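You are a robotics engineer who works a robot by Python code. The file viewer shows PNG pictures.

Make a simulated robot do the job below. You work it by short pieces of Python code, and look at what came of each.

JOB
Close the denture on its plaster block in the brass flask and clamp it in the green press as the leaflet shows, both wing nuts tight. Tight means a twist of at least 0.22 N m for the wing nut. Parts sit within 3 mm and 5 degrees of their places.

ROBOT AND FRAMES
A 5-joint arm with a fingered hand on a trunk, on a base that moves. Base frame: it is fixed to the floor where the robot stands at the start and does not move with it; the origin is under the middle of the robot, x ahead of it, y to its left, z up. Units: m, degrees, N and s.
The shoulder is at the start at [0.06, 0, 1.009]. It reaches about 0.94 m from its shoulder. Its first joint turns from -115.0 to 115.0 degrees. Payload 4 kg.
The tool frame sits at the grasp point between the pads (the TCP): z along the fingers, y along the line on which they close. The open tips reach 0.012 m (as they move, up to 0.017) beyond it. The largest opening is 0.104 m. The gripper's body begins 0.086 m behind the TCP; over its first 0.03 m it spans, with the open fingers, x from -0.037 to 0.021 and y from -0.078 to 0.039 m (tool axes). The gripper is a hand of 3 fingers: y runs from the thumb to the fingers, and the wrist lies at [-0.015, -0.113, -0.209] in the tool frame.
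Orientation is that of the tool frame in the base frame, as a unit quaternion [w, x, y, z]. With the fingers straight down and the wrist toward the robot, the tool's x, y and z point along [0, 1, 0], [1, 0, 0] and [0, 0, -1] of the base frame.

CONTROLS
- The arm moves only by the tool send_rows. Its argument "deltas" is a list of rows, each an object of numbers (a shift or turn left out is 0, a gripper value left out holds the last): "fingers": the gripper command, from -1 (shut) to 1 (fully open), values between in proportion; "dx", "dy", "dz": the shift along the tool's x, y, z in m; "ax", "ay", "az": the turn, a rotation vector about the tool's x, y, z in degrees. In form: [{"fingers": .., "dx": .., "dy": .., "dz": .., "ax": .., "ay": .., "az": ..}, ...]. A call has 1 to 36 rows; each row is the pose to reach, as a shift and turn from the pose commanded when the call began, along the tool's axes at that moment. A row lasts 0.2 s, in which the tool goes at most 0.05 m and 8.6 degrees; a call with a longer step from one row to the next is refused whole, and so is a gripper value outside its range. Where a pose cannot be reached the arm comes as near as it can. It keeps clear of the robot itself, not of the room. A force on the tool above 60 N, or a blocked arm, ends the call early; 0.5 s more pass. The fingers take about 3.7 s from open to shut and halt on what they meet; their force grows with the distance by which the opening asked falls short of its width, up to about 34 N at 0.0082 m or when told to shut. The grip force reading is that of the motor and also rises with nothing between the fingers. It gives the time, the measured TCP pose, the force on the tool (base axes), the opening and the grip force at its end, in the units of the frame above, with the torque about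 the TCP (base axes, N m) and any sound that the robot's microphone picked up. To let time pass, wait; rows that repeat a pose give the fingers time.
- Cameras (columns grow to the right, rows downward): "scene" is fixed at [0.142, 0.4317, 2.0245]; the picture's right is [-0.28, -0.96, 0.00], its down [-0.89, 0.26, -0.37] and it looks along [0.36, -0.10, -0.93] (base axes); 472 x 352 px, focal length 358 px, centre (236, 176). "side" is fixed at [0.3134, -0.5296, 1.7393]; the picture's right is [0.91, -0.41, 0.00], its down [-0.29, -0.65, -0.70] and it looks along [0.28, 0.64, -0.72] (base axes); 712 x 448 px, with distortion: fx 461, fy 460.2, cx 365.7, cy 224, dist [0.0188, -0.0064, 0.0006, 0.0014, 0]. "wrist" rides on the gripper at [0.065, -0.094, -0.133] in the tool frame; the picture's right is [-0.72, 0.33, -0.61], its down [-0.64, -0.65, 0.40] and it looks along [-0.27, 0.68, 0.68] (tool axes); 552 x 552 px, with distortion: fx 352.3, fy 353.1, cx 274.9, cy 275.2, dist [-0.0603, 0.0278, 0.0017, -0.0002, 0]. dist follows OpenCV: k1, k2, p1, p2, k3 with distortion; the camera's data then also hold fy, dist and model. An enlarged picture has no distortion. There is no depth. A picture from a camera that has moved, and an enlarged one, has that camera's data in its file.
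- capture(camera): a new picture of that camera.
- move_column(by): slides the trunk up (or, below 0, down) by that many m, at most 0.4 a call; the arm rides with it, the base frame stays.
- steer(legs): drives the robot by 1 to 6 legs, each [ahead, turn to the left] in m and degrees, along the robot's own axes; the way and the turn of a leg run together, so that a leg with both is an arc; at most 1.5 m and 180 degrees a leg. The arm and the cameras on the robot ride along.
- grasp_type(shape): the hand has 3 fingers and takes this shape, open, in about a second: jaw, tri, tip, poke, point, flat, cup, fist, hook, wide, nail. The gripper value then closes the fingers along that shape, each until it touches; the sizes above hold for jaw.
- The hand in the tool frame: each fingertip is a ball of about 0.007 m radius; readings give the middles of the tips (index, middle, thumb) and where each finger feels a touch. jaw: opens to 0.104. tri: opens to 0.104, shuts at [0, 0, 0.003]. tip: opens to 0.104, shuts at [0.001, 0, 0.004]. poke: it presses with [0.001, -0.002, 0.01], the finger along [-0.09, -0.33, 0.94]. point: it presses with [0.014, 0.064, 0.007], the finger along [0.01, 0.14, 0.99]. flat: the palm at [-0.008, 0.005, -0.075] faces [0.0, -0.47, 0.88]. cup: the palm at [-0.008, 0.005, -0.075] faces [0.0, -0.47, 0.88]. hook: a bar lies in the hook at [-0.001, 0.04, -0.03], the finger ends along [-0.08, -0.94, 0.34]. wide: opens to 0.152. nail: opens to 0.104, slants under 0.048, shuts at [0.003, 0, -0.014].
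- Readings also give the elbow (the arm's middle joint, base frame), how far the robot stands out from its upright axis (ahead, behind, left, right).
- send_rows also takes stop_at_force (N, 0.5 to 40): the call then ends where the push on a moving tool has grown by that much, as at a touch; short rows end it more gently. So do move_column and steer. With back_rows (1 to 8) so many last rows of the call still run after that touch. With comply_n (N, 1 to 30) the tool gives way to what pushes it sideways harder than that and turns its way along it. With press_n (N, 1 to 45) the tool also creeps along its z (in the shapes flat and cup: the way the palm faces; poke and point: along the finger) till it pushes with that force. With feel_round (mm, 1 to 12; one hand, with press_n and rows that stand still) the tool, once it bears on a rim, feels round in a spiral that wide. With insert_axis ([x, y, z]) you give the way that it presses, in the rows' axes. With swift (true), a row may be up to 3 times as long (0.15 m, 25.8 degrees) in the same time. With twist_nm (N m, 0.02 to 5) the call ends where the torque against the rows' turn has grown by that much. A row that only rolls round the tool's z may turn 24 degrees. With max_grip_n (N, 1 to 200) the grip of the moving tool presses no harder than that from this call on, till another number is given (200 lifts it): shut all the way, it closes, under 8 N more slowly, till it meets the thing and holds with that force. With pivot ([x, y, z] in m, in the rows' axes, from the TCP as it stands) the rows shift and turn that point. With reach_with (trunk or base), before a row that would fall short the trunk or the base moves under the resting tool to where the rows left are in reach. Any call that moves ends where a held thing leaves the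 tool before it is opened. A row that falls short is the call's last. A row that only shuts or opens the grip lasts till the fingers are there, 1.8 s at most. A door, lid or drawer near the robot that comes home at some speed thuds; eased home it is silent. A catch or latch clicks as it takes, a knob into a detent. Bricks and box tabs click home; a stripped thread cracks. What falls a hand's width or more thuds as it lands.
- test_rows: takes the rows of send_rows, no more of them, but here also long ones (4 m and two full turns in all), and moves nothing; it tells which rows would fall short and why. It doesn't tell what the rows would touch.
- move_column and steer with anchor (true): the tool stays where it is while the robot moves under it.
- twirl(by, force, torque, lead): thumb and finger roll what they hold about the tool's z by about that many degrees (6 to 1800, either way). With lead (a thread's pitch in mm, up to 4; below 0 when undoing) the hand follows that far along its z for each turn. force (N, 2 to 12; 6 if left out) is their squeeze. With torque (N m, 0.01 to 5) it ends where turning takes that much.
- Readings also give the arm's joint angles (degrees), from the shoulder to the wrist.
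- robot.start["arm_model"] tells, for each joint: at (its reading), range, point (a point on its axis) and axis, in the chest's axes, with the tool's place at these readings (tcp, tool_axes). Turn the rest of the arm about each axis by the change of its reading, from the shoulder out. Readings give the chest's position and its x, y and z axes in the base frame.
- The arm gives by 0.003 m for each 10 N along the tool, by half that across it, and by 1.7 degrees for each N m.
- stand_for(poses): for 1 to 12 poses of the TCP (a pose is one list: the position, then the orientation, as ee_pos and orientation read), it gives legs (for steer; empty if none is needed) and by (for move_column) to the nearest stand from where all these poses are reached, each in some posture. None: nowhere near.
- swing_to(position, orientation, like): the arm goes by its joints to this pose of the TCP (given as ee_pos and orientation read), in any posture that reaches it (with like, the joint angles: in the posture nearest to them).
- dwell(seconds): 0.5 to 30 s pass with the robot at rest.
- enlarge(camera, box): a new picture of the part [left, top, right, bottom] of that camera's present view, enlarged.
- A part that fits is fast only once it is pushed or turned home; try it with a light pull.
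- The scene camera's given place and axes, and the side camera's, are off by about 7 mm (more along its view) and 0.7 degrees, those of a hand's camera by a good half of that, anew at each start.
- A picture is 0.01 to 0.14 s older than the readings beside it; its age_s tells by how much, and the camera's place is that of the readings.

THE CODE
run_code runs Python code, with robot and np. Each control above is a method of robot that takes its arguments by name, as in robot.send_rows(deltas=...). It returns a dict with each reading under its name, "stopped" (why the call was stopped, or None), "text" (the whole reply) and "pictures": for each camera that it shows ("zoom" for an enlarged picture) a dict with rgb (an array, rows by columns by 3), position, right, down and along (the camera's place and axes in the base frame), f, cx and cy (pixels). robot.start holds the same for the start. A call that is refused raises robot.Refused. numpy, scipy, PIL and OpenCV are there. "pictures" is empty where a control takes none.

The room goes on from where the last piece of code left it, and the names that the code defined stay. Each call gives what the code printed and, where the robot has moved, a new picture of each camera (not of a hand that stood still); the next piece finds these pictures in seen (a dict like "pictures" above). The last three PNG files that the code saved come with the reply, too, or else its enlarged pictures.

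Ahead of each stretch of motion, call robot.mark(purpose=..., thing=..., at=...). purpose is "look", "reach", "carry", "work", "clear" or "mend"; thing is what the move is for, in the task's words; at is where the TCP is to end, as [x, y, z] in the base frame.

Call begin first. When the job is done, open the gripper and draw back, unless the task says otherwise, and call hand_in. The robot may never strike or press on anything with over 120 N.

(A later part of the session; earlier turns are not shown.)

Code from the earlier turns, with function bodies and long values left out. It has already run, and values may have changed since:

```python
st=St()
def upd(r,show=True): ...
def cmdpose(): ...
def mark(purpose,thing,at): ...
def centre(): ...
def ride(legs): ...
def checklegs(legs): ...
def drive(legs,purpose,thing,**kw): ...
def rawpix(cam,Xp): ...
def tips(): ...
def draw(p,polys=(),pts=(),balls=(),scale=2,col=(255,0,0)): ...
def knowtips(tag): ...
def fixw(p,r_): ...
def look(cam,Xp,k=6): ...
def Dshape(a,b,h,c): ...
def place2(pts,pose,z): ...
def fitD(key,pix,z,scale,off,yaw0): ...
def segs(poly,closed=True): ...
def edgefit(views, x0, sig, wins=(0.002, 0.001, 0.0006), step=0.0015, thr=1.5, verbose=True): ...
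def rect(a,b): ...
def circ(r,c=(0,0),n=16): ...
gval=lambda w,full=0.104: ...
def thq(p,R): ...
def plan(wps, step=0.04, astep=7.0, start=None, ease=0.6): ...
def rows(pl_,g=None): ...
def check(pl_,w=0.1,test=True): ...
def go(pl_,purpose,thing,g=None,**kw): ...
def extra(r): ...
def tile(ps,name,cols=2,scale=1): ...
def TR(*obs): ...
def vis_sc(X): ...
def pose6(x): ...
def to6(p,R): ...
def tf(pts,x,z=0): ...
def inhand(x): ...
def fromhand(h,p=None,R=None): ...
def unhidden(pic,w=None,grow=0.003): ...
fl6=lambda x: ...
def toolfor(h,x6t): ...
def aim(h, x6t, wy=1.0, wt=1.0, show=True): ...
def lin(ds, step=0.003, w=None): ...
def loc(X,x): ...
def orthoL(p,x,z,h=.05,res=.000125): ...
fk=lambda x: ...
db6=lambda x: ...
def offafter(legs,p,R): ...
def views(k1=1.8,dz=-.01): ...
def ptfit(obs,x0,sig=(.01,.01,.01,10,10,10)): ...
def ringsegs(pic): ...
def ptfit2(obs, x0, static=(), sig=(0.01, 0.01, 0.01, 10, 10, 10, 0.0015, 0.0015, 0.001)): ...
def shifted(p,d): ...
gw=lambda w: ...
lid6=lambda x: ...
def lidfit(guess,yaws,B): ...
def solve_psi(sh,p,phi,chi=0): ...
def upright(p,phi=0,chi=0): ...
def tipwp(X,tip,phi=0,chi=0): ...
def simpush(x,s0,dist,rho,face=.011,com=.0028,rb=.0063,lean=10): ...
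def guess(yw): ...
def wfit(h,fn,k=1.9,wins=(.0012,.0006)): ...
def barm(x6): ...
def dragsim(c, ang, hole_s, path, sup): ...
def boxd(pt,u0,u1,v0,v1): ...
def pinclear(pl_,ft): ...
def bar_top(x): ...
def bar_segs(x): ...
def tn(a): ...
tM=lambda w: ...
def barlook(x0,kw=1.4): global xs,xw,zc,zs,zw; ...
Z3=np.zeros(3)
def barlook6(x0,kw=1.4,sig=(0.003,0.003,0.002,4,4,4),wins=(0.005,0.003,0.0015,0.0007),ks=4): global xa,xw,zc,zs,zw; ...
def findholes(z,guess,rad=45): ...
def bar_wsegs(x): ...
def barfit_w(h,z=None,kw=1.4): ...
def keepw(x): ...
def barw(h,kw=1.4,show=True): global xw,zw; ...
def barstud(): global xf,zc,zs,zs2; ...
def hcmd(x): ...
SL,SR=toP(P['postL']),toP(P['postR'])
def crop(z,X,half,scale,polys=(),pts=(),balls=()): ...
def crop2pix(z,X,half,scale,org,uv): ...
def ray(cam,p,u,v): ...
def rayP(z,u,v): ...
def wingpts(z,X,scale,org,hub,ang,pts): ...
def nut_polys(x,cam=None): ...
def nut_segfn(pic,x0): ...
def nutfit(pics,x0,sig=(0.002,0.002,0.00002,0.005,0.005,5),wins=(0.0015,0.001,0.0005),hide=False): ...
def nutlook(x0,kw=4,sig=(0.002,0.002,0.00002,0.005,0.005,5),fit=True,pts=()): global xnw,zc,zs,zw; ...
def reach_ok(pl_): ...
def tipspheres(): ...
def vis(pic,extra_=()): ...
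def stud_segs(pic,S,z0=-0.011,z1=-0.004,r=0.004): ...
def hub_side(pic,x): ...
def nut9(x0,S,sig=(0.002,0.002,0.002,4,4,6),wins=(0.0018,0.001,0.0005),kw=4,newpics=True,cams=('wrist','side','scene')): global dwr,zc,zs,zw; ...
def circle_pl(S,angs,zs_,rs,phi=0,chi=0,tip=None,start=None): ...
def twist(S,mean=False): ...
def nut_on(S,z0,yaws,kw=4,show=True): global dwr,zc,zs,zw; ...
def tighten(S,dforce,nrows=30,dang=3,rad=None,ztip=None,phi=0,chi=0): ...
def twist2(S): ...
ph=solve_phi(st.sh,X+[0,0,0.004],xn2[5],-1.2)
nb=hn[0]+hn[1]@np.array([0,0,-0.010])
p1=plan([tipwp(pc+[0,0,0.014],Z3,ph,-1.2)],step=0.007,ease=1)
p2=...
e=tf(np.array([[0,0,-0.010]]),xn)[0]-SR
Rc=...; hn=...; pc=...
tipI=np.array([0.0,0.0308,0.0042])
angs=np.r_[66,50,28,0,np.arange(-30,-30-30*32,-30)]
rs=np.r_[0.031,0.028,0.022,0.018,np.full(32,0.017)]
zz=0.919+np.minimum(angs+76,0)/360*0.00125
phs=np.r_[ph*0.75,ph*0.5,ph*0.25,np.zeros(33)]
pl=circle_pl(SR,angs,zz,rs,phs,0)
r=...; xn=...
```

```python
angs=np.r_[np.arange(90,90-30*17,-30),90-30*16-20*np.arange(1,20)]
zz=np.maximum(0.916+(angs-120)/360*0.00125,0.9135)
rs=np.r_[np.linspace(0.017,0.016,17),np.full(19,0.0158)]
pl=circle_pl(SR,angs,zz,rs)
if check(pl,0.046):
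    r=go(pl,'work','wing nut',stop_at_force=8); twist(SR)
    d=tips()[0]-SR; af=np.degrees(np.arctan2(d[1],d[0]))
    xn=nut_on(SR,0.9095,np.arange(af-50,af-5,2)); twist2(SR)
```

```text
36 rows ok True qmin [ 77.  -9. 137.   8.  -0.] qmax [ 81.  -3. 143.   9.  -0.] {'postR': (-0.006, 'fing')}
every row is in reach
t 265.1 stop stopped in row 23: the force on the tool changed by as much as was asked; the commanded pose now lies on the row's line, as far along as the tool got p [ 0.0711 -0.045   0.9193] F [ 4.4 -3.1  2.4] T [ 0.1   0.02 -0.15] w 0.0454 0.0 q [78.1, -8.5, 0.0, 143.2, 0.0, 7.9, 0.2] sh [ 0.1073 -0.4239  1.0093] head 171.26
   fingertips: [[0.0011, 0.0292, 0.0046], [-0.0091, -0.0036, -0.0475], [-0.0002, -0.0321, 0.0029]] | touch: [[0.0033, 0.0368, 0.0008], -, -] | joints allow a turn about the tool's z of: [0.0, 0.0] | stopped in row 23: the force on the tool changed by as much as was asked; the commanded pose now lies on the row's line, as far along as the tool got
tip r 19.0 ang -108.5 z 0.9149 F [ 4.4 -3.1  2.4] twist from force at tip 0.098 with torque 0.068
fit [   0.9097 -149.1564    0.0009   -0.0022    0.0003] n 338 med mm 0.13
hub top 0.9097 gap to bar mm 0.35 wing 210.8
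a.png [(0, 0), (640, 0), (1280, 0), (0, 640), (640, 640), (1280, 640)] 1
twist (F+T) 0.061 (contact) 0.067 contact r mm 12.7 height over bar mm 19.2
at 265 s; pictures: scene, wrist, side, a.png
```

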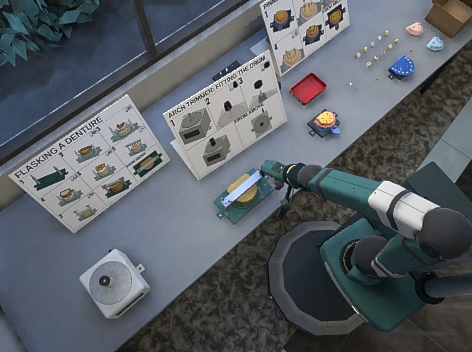

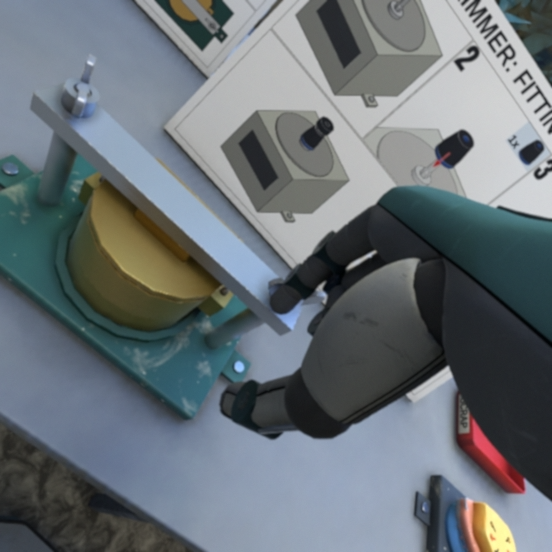

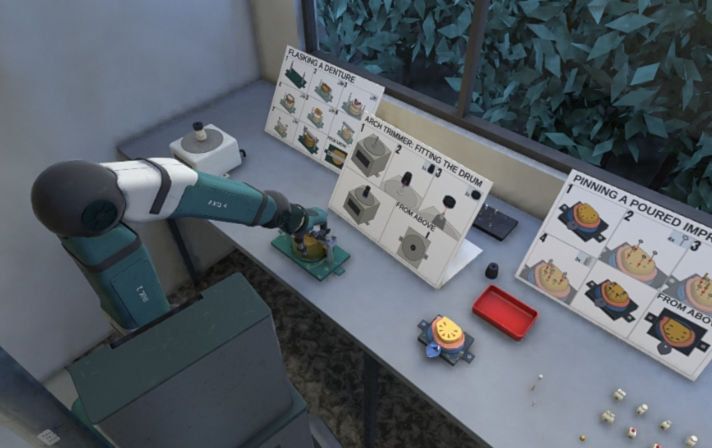

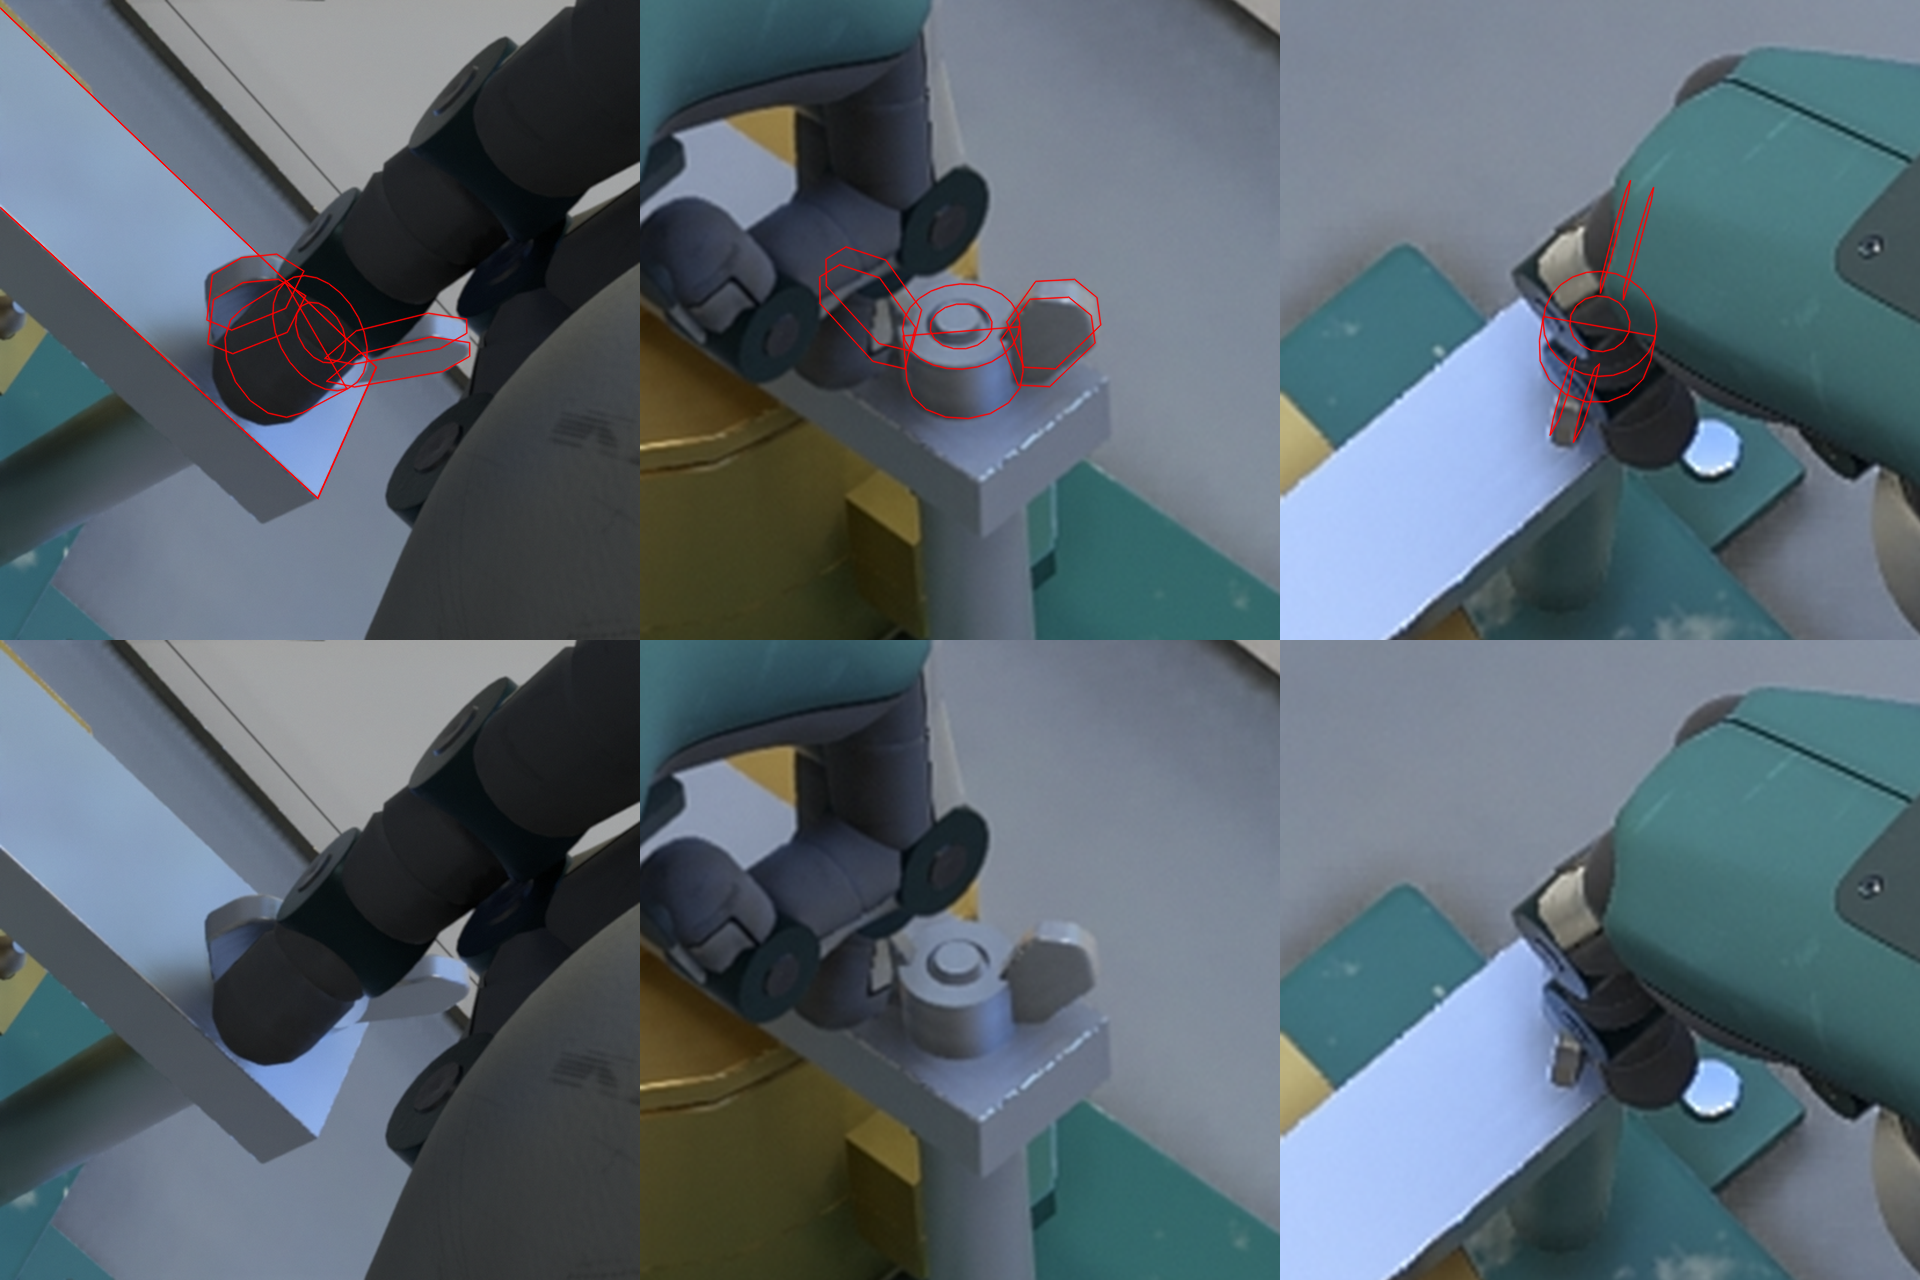

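```python
pc,Rc=cmdpose(); t0=pc+Rc@tipI; print((t0-SR)*1000)
Sx=np.r_[SR[:2],0]
wp=[tipwp(x,tipI) for x in (Sx+[-0.003,-0.019,0.919],Sx+[-0.002,-0.013,0.9305],Sx+[0.006,0.014,0.9305],Sx+[0.008,0.019,0.921],Sx+[0.0085,0.018,0.9135])]
pl=plan(wp,step=0.011)
if check(pl,0.046):
    r=go(pl,'work','wing nut',g=gval(0.047)); twist(SR)
    xn=nut_on(SR,0.9095,np.arange(20,40,2))
```

```text
[ -7.6849 -15.0343   2.9194]
8 rows ok True qmin [ 78. -10. 137.   8.  -0.] qmax [ 80.  -3. 143.  12.  -0.] {'postR': (0.002, 'fing')}
every row is in reach
t 267.2 stop None p [ 0.0842 -0.0104  0.9179] F [ 0.3 -0.3 -0.9] T [ 0.02  0.04 -0.03] w 0.0484 0.0 q [80.1, -2.7, 0.0, 137.5, 0.0, 8.2, -0.1] sh [ 0.1075 -0.4229  1.0096] head 171.25
   fingertips: [[0.0, 0.031, 0.0035], [-0.0091, -0.0036, -0.0475], [-0.0002, -0.0321, 0.0029]] | joints allow a turn about the tool's z of: [0.0, 0.0]
tip r 20.6 ang 63.8 z 0.9143 F [ 0.3 -0.3 -0.9] twist from force at tip -0.008 with torque -0.028
fit [ 0.9093 30.7019  0.001  -0.0011  0.001 ] n 614 med mm 0.19
hub top 0.9093 gap to bar mm 0.03 wing 30.7
a.png [(0, 0), (640, 0), (1280, 0), (0, 640), (640, 640), (1280, 640)] 1
at 267 s; pictures: scene, wrist, side, a.png
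```

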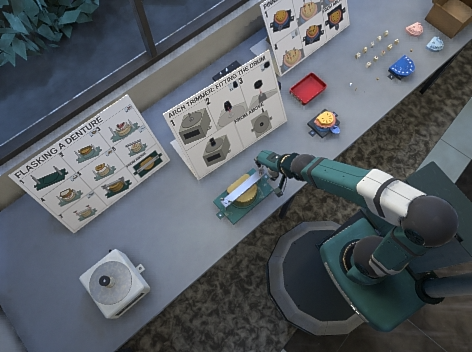

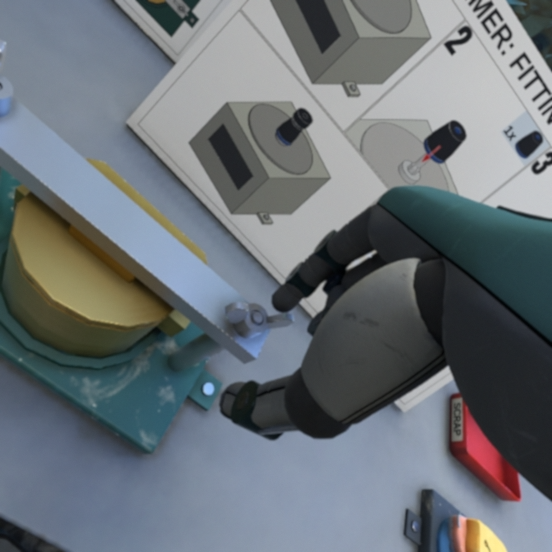

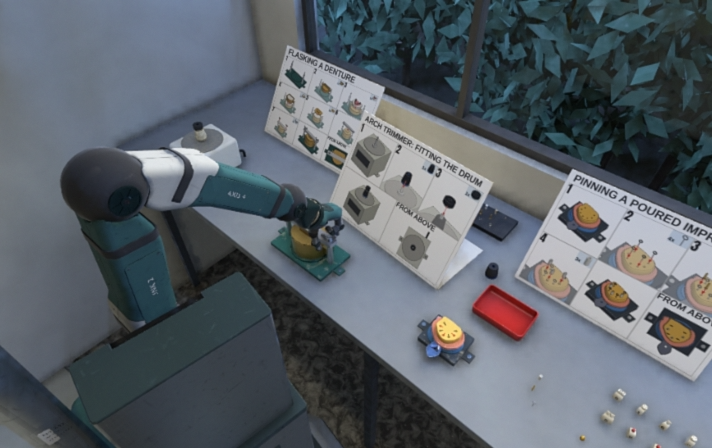

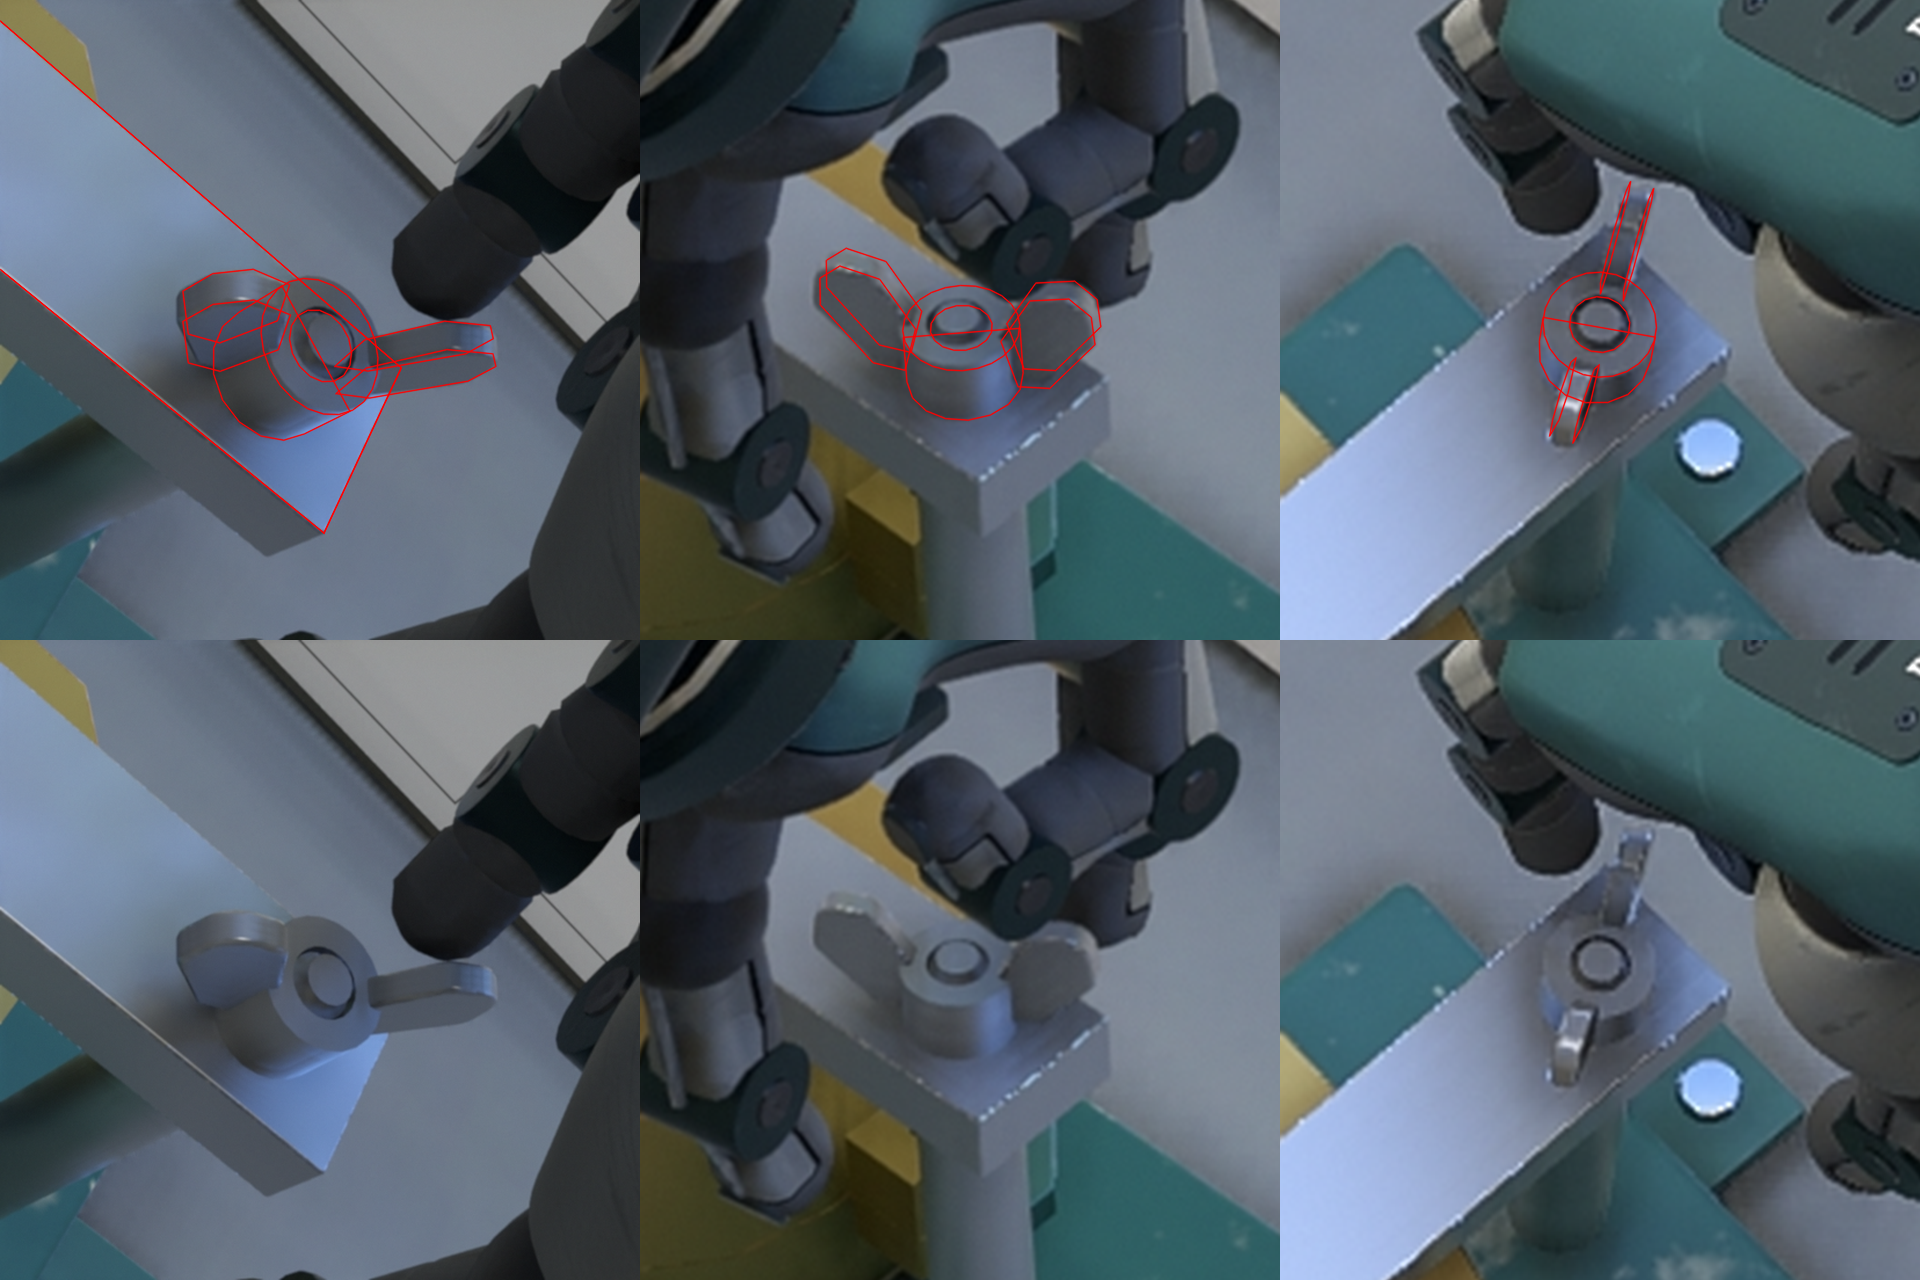

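```python
wp=[tipwp(Sx+[x/1000,y/1000,0.9135],tipI) for x,y in ((9.6,13),(12,7),(13.5,-2),(14,-6))]
pl=plan(wp,step=0.0013,ease=1)
if check(pl,0.046):
    r=go(pl,'work','wing nut',stop_at_force=21); twist(SR); print([l for l in r['text'].split('\n') if 'sound' in l or 'heard' in l])
    xn=nut_on(SR,0.9093,np.arange(-10,30,2)); twist2(SR); pc,Rc=cmdpose(); print((pc+Rc@tipI-SR)*1000)
```

```text
20 rows ok True qmin [ 80.  -7. 138.   8.  -0.] qmax [ 81.  -3. 142.   8.   0.] {'postR': (-0.006, 'fing')}
every row is in reach
t 271.8 stop stopped in row 20: the force on the tool changed by as much as was asked; the commanded pose now lies on the row's line, as far along as the tool got p [ 0.0863 -0.0221  0.9189] F [-2.9 18.8 -3.3] T [-0.02  0.03  0.14] w 0.0483 0.0 q [80.4, -5.3, 0.0, 140.1, 0.0, 7.4, -0.4] sh [ 0.1071 -0.4221  1.0084] head 171.24
   fingertips: [[-0.0008, 0.0307, 0.0036], [-0.0091, -0.0036, -0.0475], [-0.0002, -0.0321, 0.0029]] | touch: [[-0.002, 0.0278, 0.0037], -, -] | joints allow a turn about the tool's z of: [0.0, 0.0] | stopped in row 20: the force on the tool changed by as much as was asked; the commanded pose now lies on the row's line, as far along as the tool got
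tip r 13.8 ang 28.4 z 0.9156 F [-2.9 18.8 -3.3] twist from force at tip 0.247 with torque 0.295
[]
fit [ 0.9094 13.5269  0.0007 -0.0024  0.0012] n 526 med mm 0.15
hub top 0.9094 gap to bar mm 0.14 wing 13.5
a.png [(0, 0), (640, 0), (1280, 0), (0, 640), (640, 640), (1280, 640)] 1
twist (F+T) 0.288 (contact) 0.256 contact r mm 14.1 height over bar mm 14.9
[13.1935  1.5439  2.5878]
at 272 s; pictures: scene, wrist, side, a.png
```

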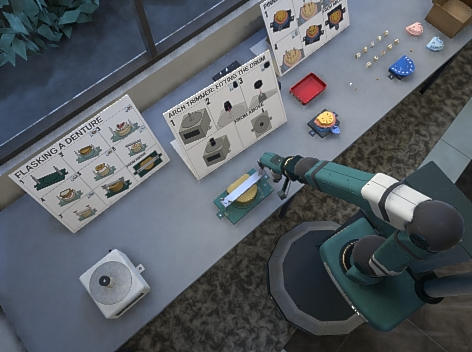

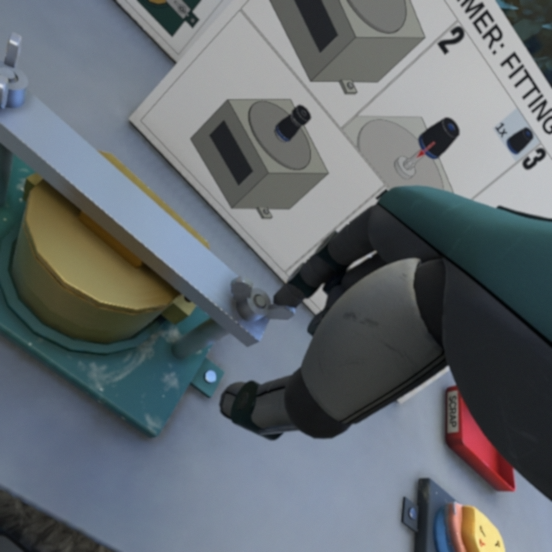

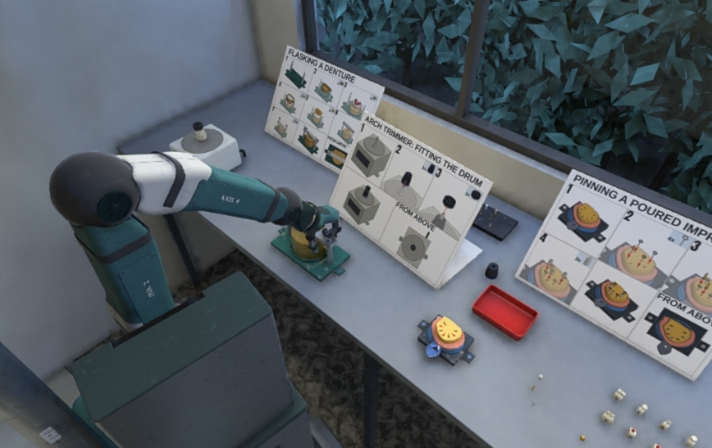

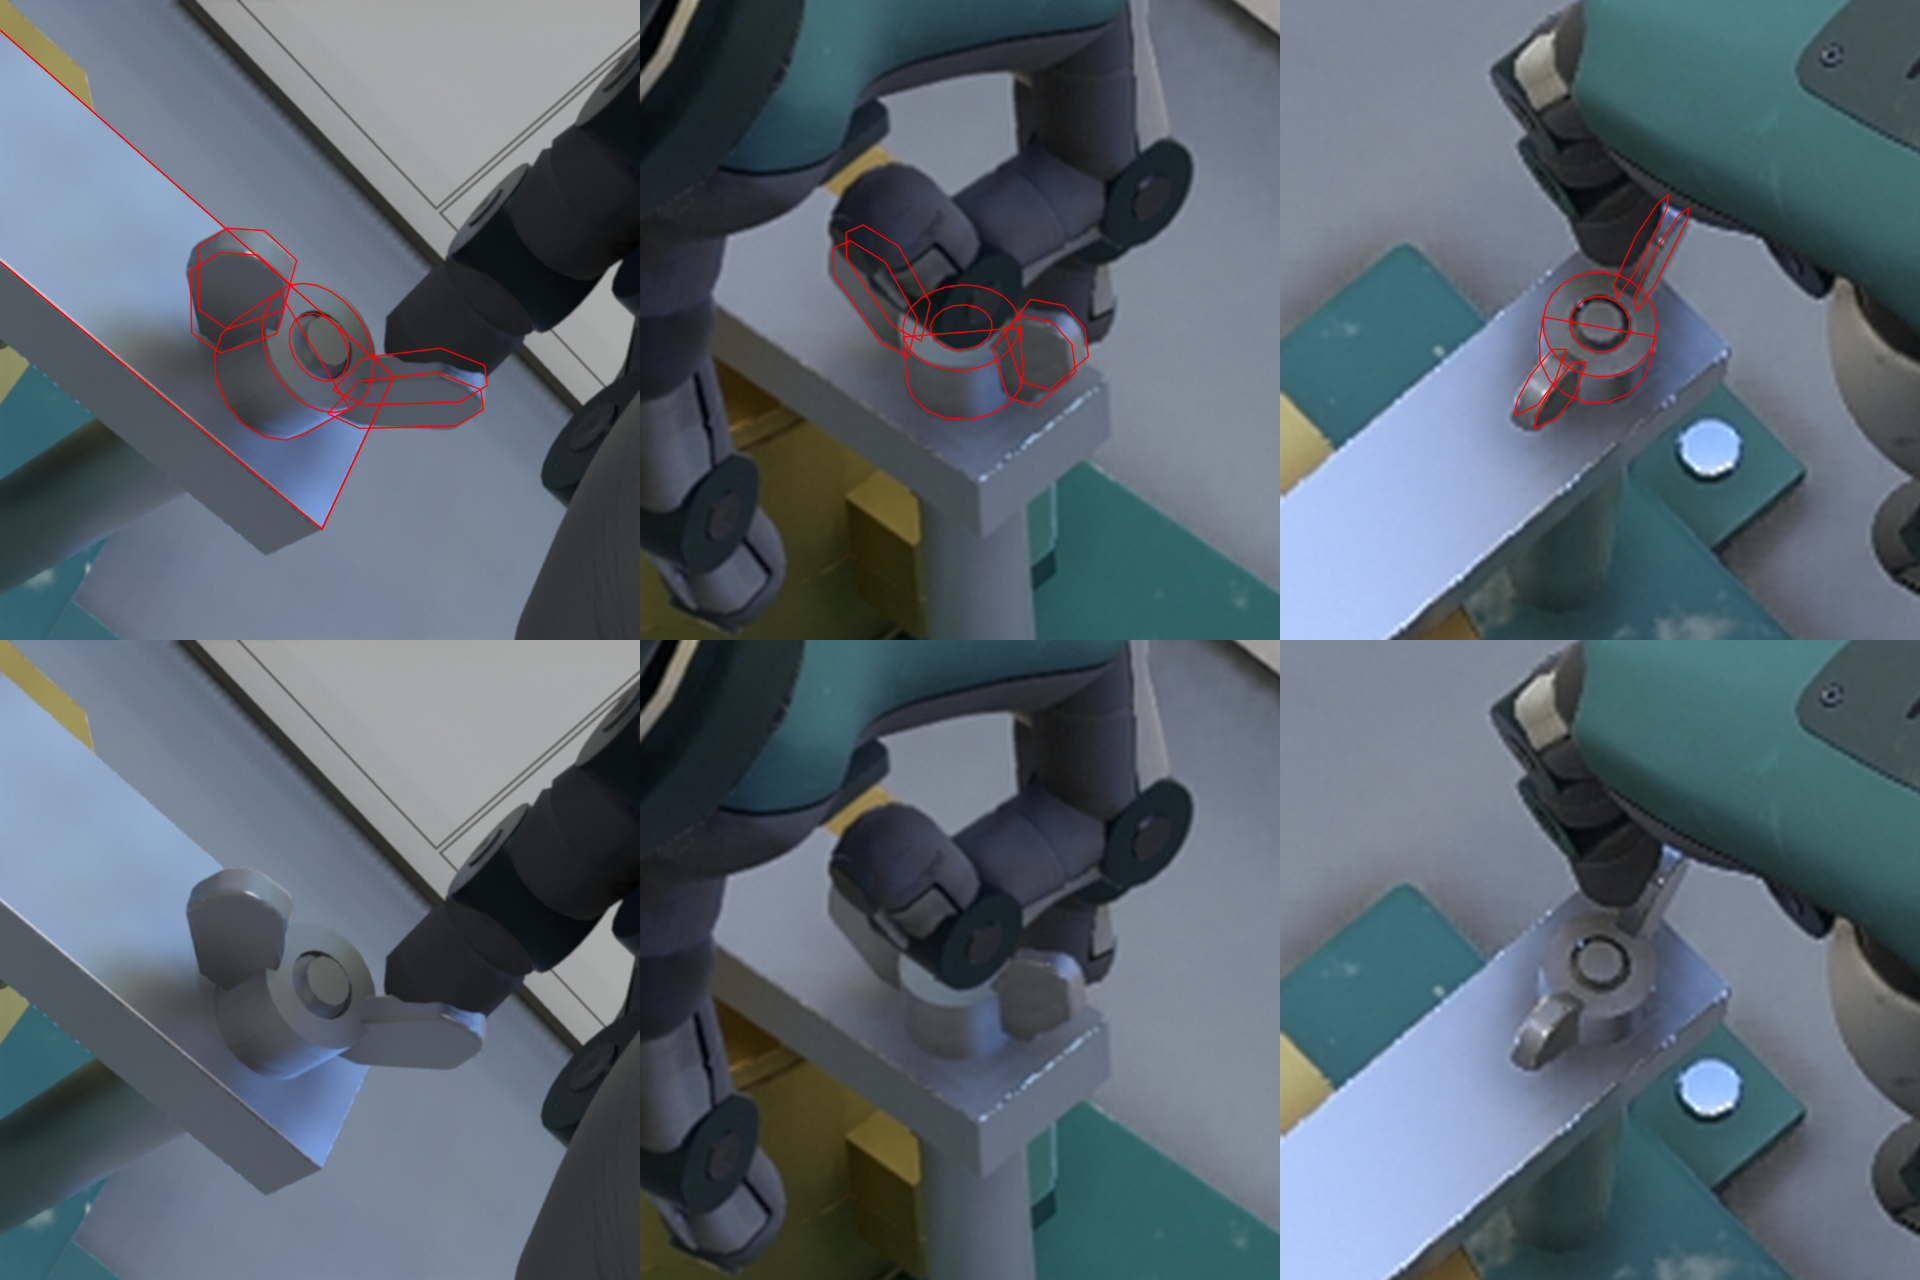

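```python
a=np.radians(-80); dv=np.array([np.cos(a),np.sin(a),-0.04])
pl=lin([dv*0.012],step=0.001)
r=go(pl,'work','wing nut',stop_at_force=6); twist(SR); print(r['text'])
xn=nut_on(SR,0.9093,np.arange(-10,20,2)); twist2(SR)
```

```text
t 273.9 stop stopped in row 8: the force on the tool changed by as much as was asked; the commanded pose now lies on the row's line, as far along as the tool got p [ 0.0866 -0.0197  0.9199] F [-1.  19.6 -3.5] T [0.01 0.03 0.03] w 0.046 0.0 q [80.6, -5.0, 0.0, 139.7, 0.0, 7.6, 0.1] sh [ 0.1063 -0.4216  1.0091] head 171.24
   fingertips: [[0.0, 0.029, 0.0044], [-0.0091, -0.0036, -0.0475], [-0.0002, -0.0321, 0.0029]] | touch: [[0.0004, 0.0246, 0.0038], -, -] | joints allow a turn about the tool's z of: [0.0, 0.0] | stopped in row 8: the force on the tool changed by as much as was asked; the commanded pose now lies on the row's line, as far along as the tool got
tip r 13.9 ang 31.6 z 0.9158 F [-1.  19.6 -3.5] twist from force at tip 0.239 with torque 0.247
time: 273.9
ee_pos: [0.5356, 0.2004, 0.9199]
orientation: [0.003, 0.537, 0.844, 0.004]
wrist_force: [17.4, 9.0, -3.5]
torque: [0.03, 0.0, 0.03]
width: 0.046
grasp_force: 0.0
shape: tip
fingertips: [[0.0, 0.029, 0.0044], [-0.0091, -0.0036, -0.0475], [-0.0002, -0.0321, 0.0029]]
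touch: [[0.0004, 0.0246, 0.0038], -, -]
joint angles: [80.6, -5.0, 0.0, 139.7, 0.0, 7.6, 0.1]
elbow: [0.1818, 0.0147, 1.3497]
joints allow a turn about the tool's z of: [0.0, 0.0]
trunk travel left (down, up): [-0.522, 0.468]
robot x, y, heading: [0.1947, -0.0448, 105.5]
stands out: [0.286, 0.286, 0.326, 0.446]
chest position: [0.1946, -0.0421, 1.0102]
chest axes: [[-0.2704, 0.9628, -0.0005], [-0.9627, -0.2704, 0.0021], [0.0019, 0.001, 1.0]]
stopped in row 8: the force on the tool changed by as much as was asked; the commanded pose now lies on the row's line, as far along as the tool got
fit [ 0.9094 10.8653  0.0004 -0.0016  0.0018] n 563 med mm 0.18
hub top 0.9094 gap to bar mm 0.12 wing 10.9
a.png [(0, 0), (640, 0), (1280, 0), (0, 640), (640, 640), (1280, 640)] 1
twist (F+T) 0.24 (contact) 0.221 contact r mm 12.0 height over bar mm 15.2
at 274 s; pictures: scene, wrist, side, a.png
```

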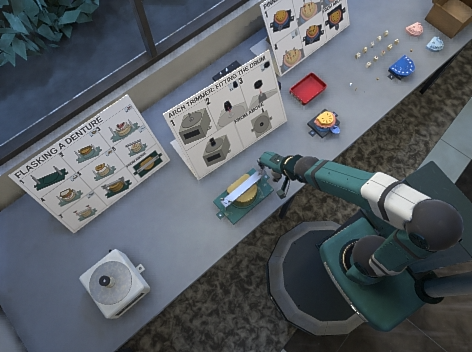

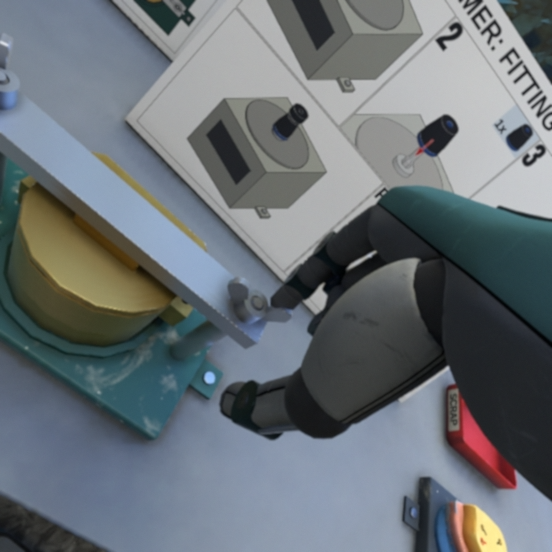

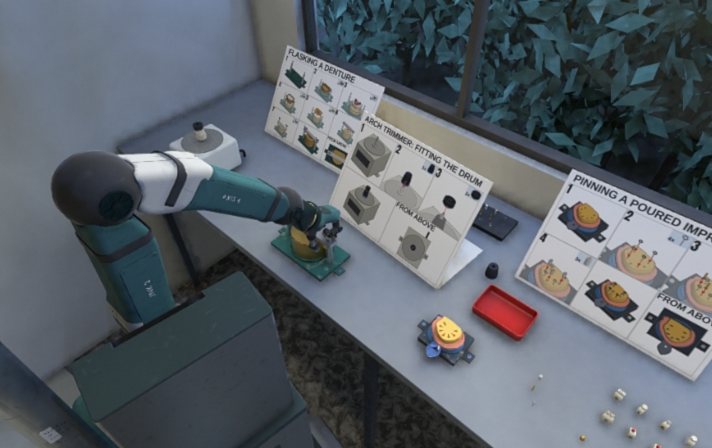

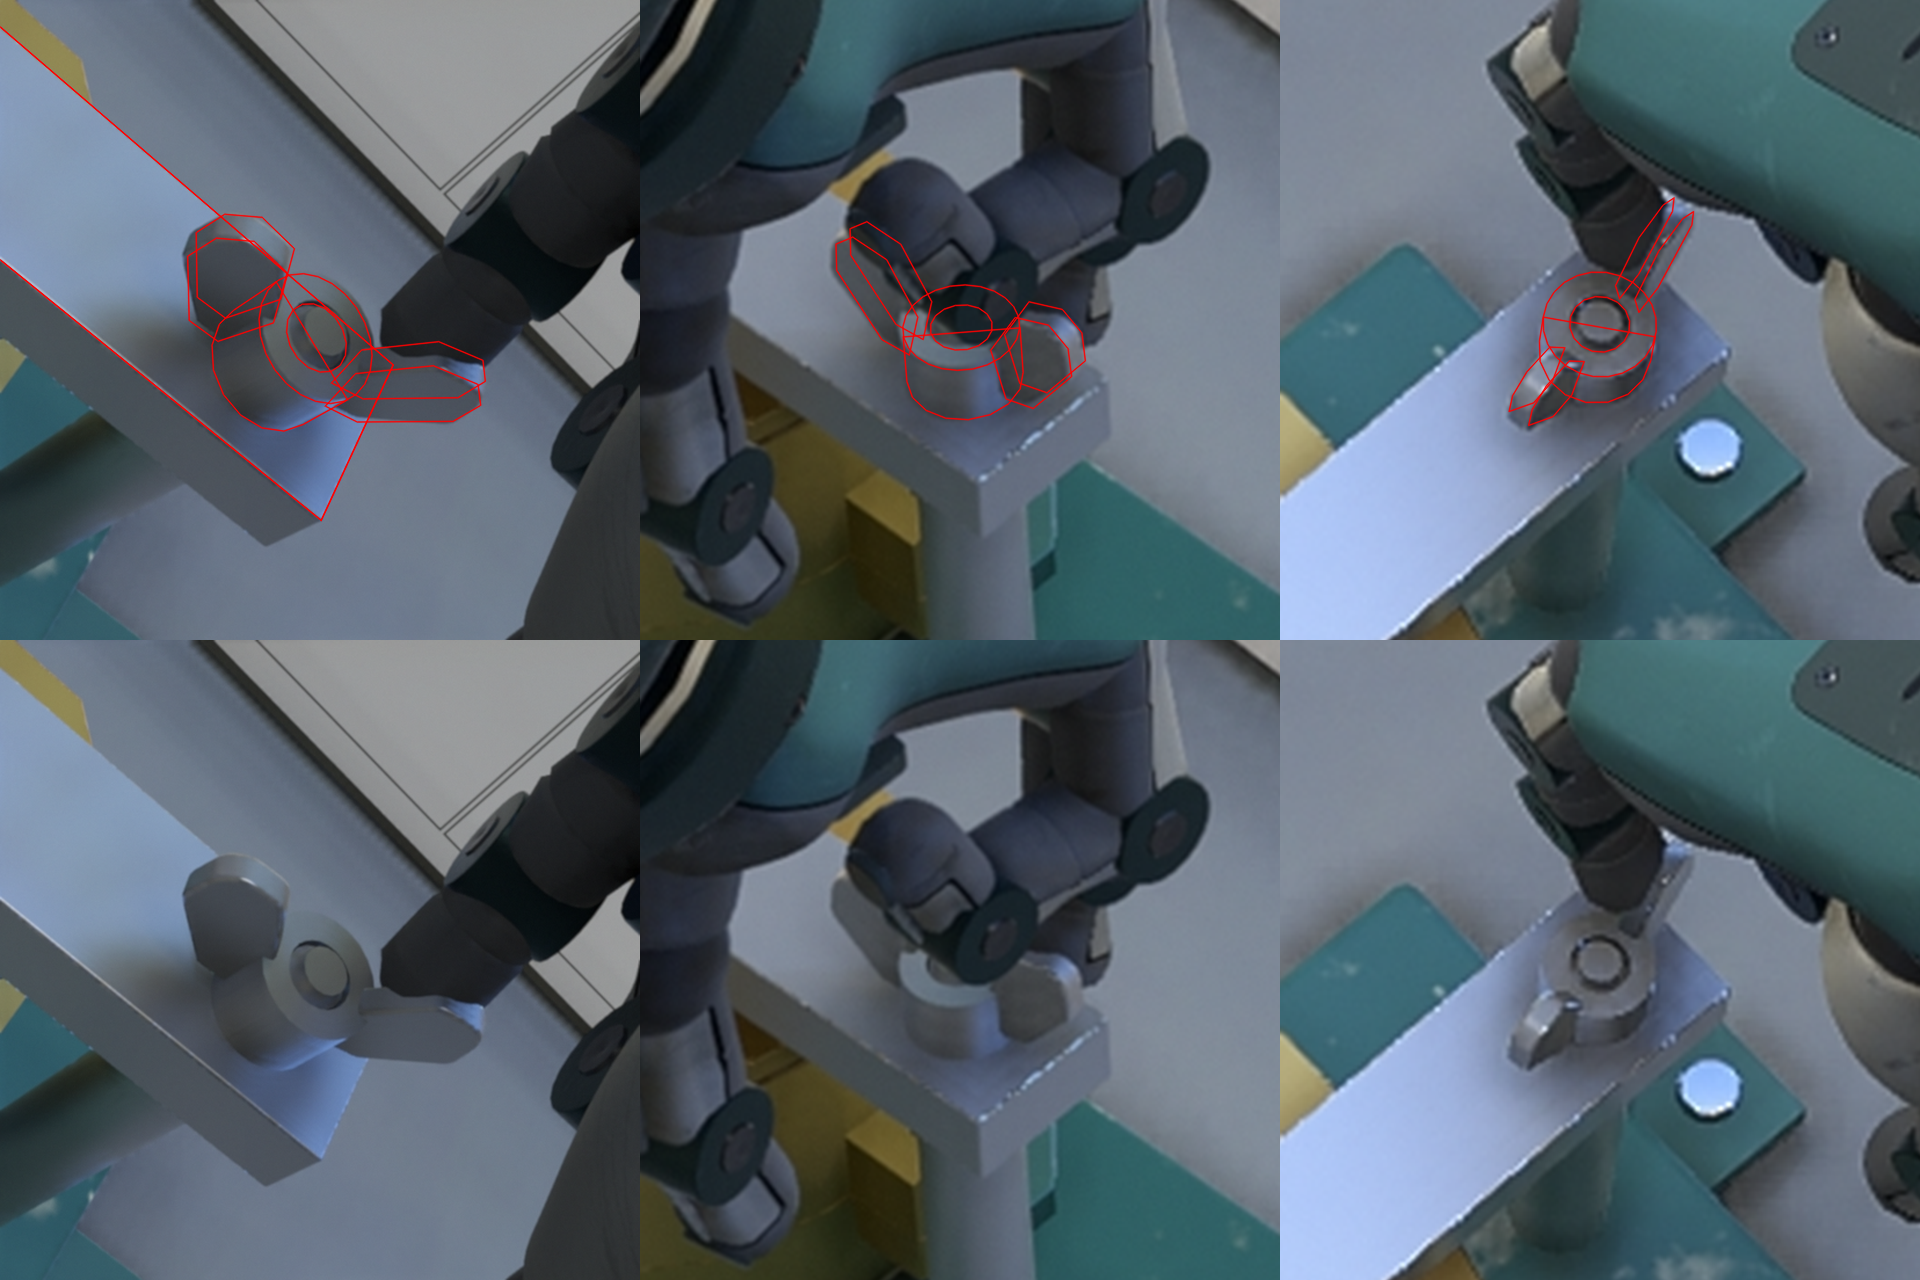

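```python
a=np.radians(-72); dv=np.array([np.cos(a),np.sin(a),-0.1])
pl=lin([dv*0.016],step=0.0012)
r=go(pl,'work','wing nut',stop_at_force=9.5); twist(SR); print([l for l in r['text'].split('\n') if 'sound' in l or 'heard' in l])
xn=nut_on(SR,0.9093,np.arange(-10,20,2)); twist2(SR); pc,Rc=cmdpose(); print((pc+Rc@tipI-SR)*1000)
```

```text
t 276.6 stop stopped in row 11: the force on the tool changed by as much as was asked; the commanded pose now lies on the row's line, as far along as the tool got p [ 0.0892 -0.0199  0.9173] F [-2.5 21.3 -4.6] T [-0.01  0.02  0.02] w 0.0463 0.0 q [80.8, -5.4, 0.0, 140.4, 0.0, 6.9, 0.1] sh [ 0.1075 -0.4198  1.0071] head 171.23
   fingertips: [[0.001, 0.0296, 0.004], [-0.0091, -0.0036, -0.0475], [-0.0002, -0.0321, 0.0029]] | touch: [[0.0008, 0.0254, 0.0043], -, -] | joints allow a turn about the tool's z of: [0.0, 0.0] | stopped in row 11: the force on the tool changed by as much as was asked; the commanded pose now lies on the row's line, as far along as the tool got
tip r 15.6 ang 29.6 z 0.9138 F [-2.5 21.3 -4.6] twist from force at tip 0.309 with torque 0.282
[]
fit [ 0.9092  6.1077  0.0015 -0.0009 -0.0005] n 529 med mm 0.18
hub top 0.9092 gap to bar mm -0.09 wing 6.1
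a.png [(0, 0), (640, 0), (1280, 0), (0, 640), (640, 640), (1280, 640)] 1
twist (F+T) 0.251 (contact) 0.273 contact r mm 13.0 height over bar mm 14.7
[14.1388  0.0083  2.8854]
at 277 s; pictures: scene, wrist, side, a.png
```

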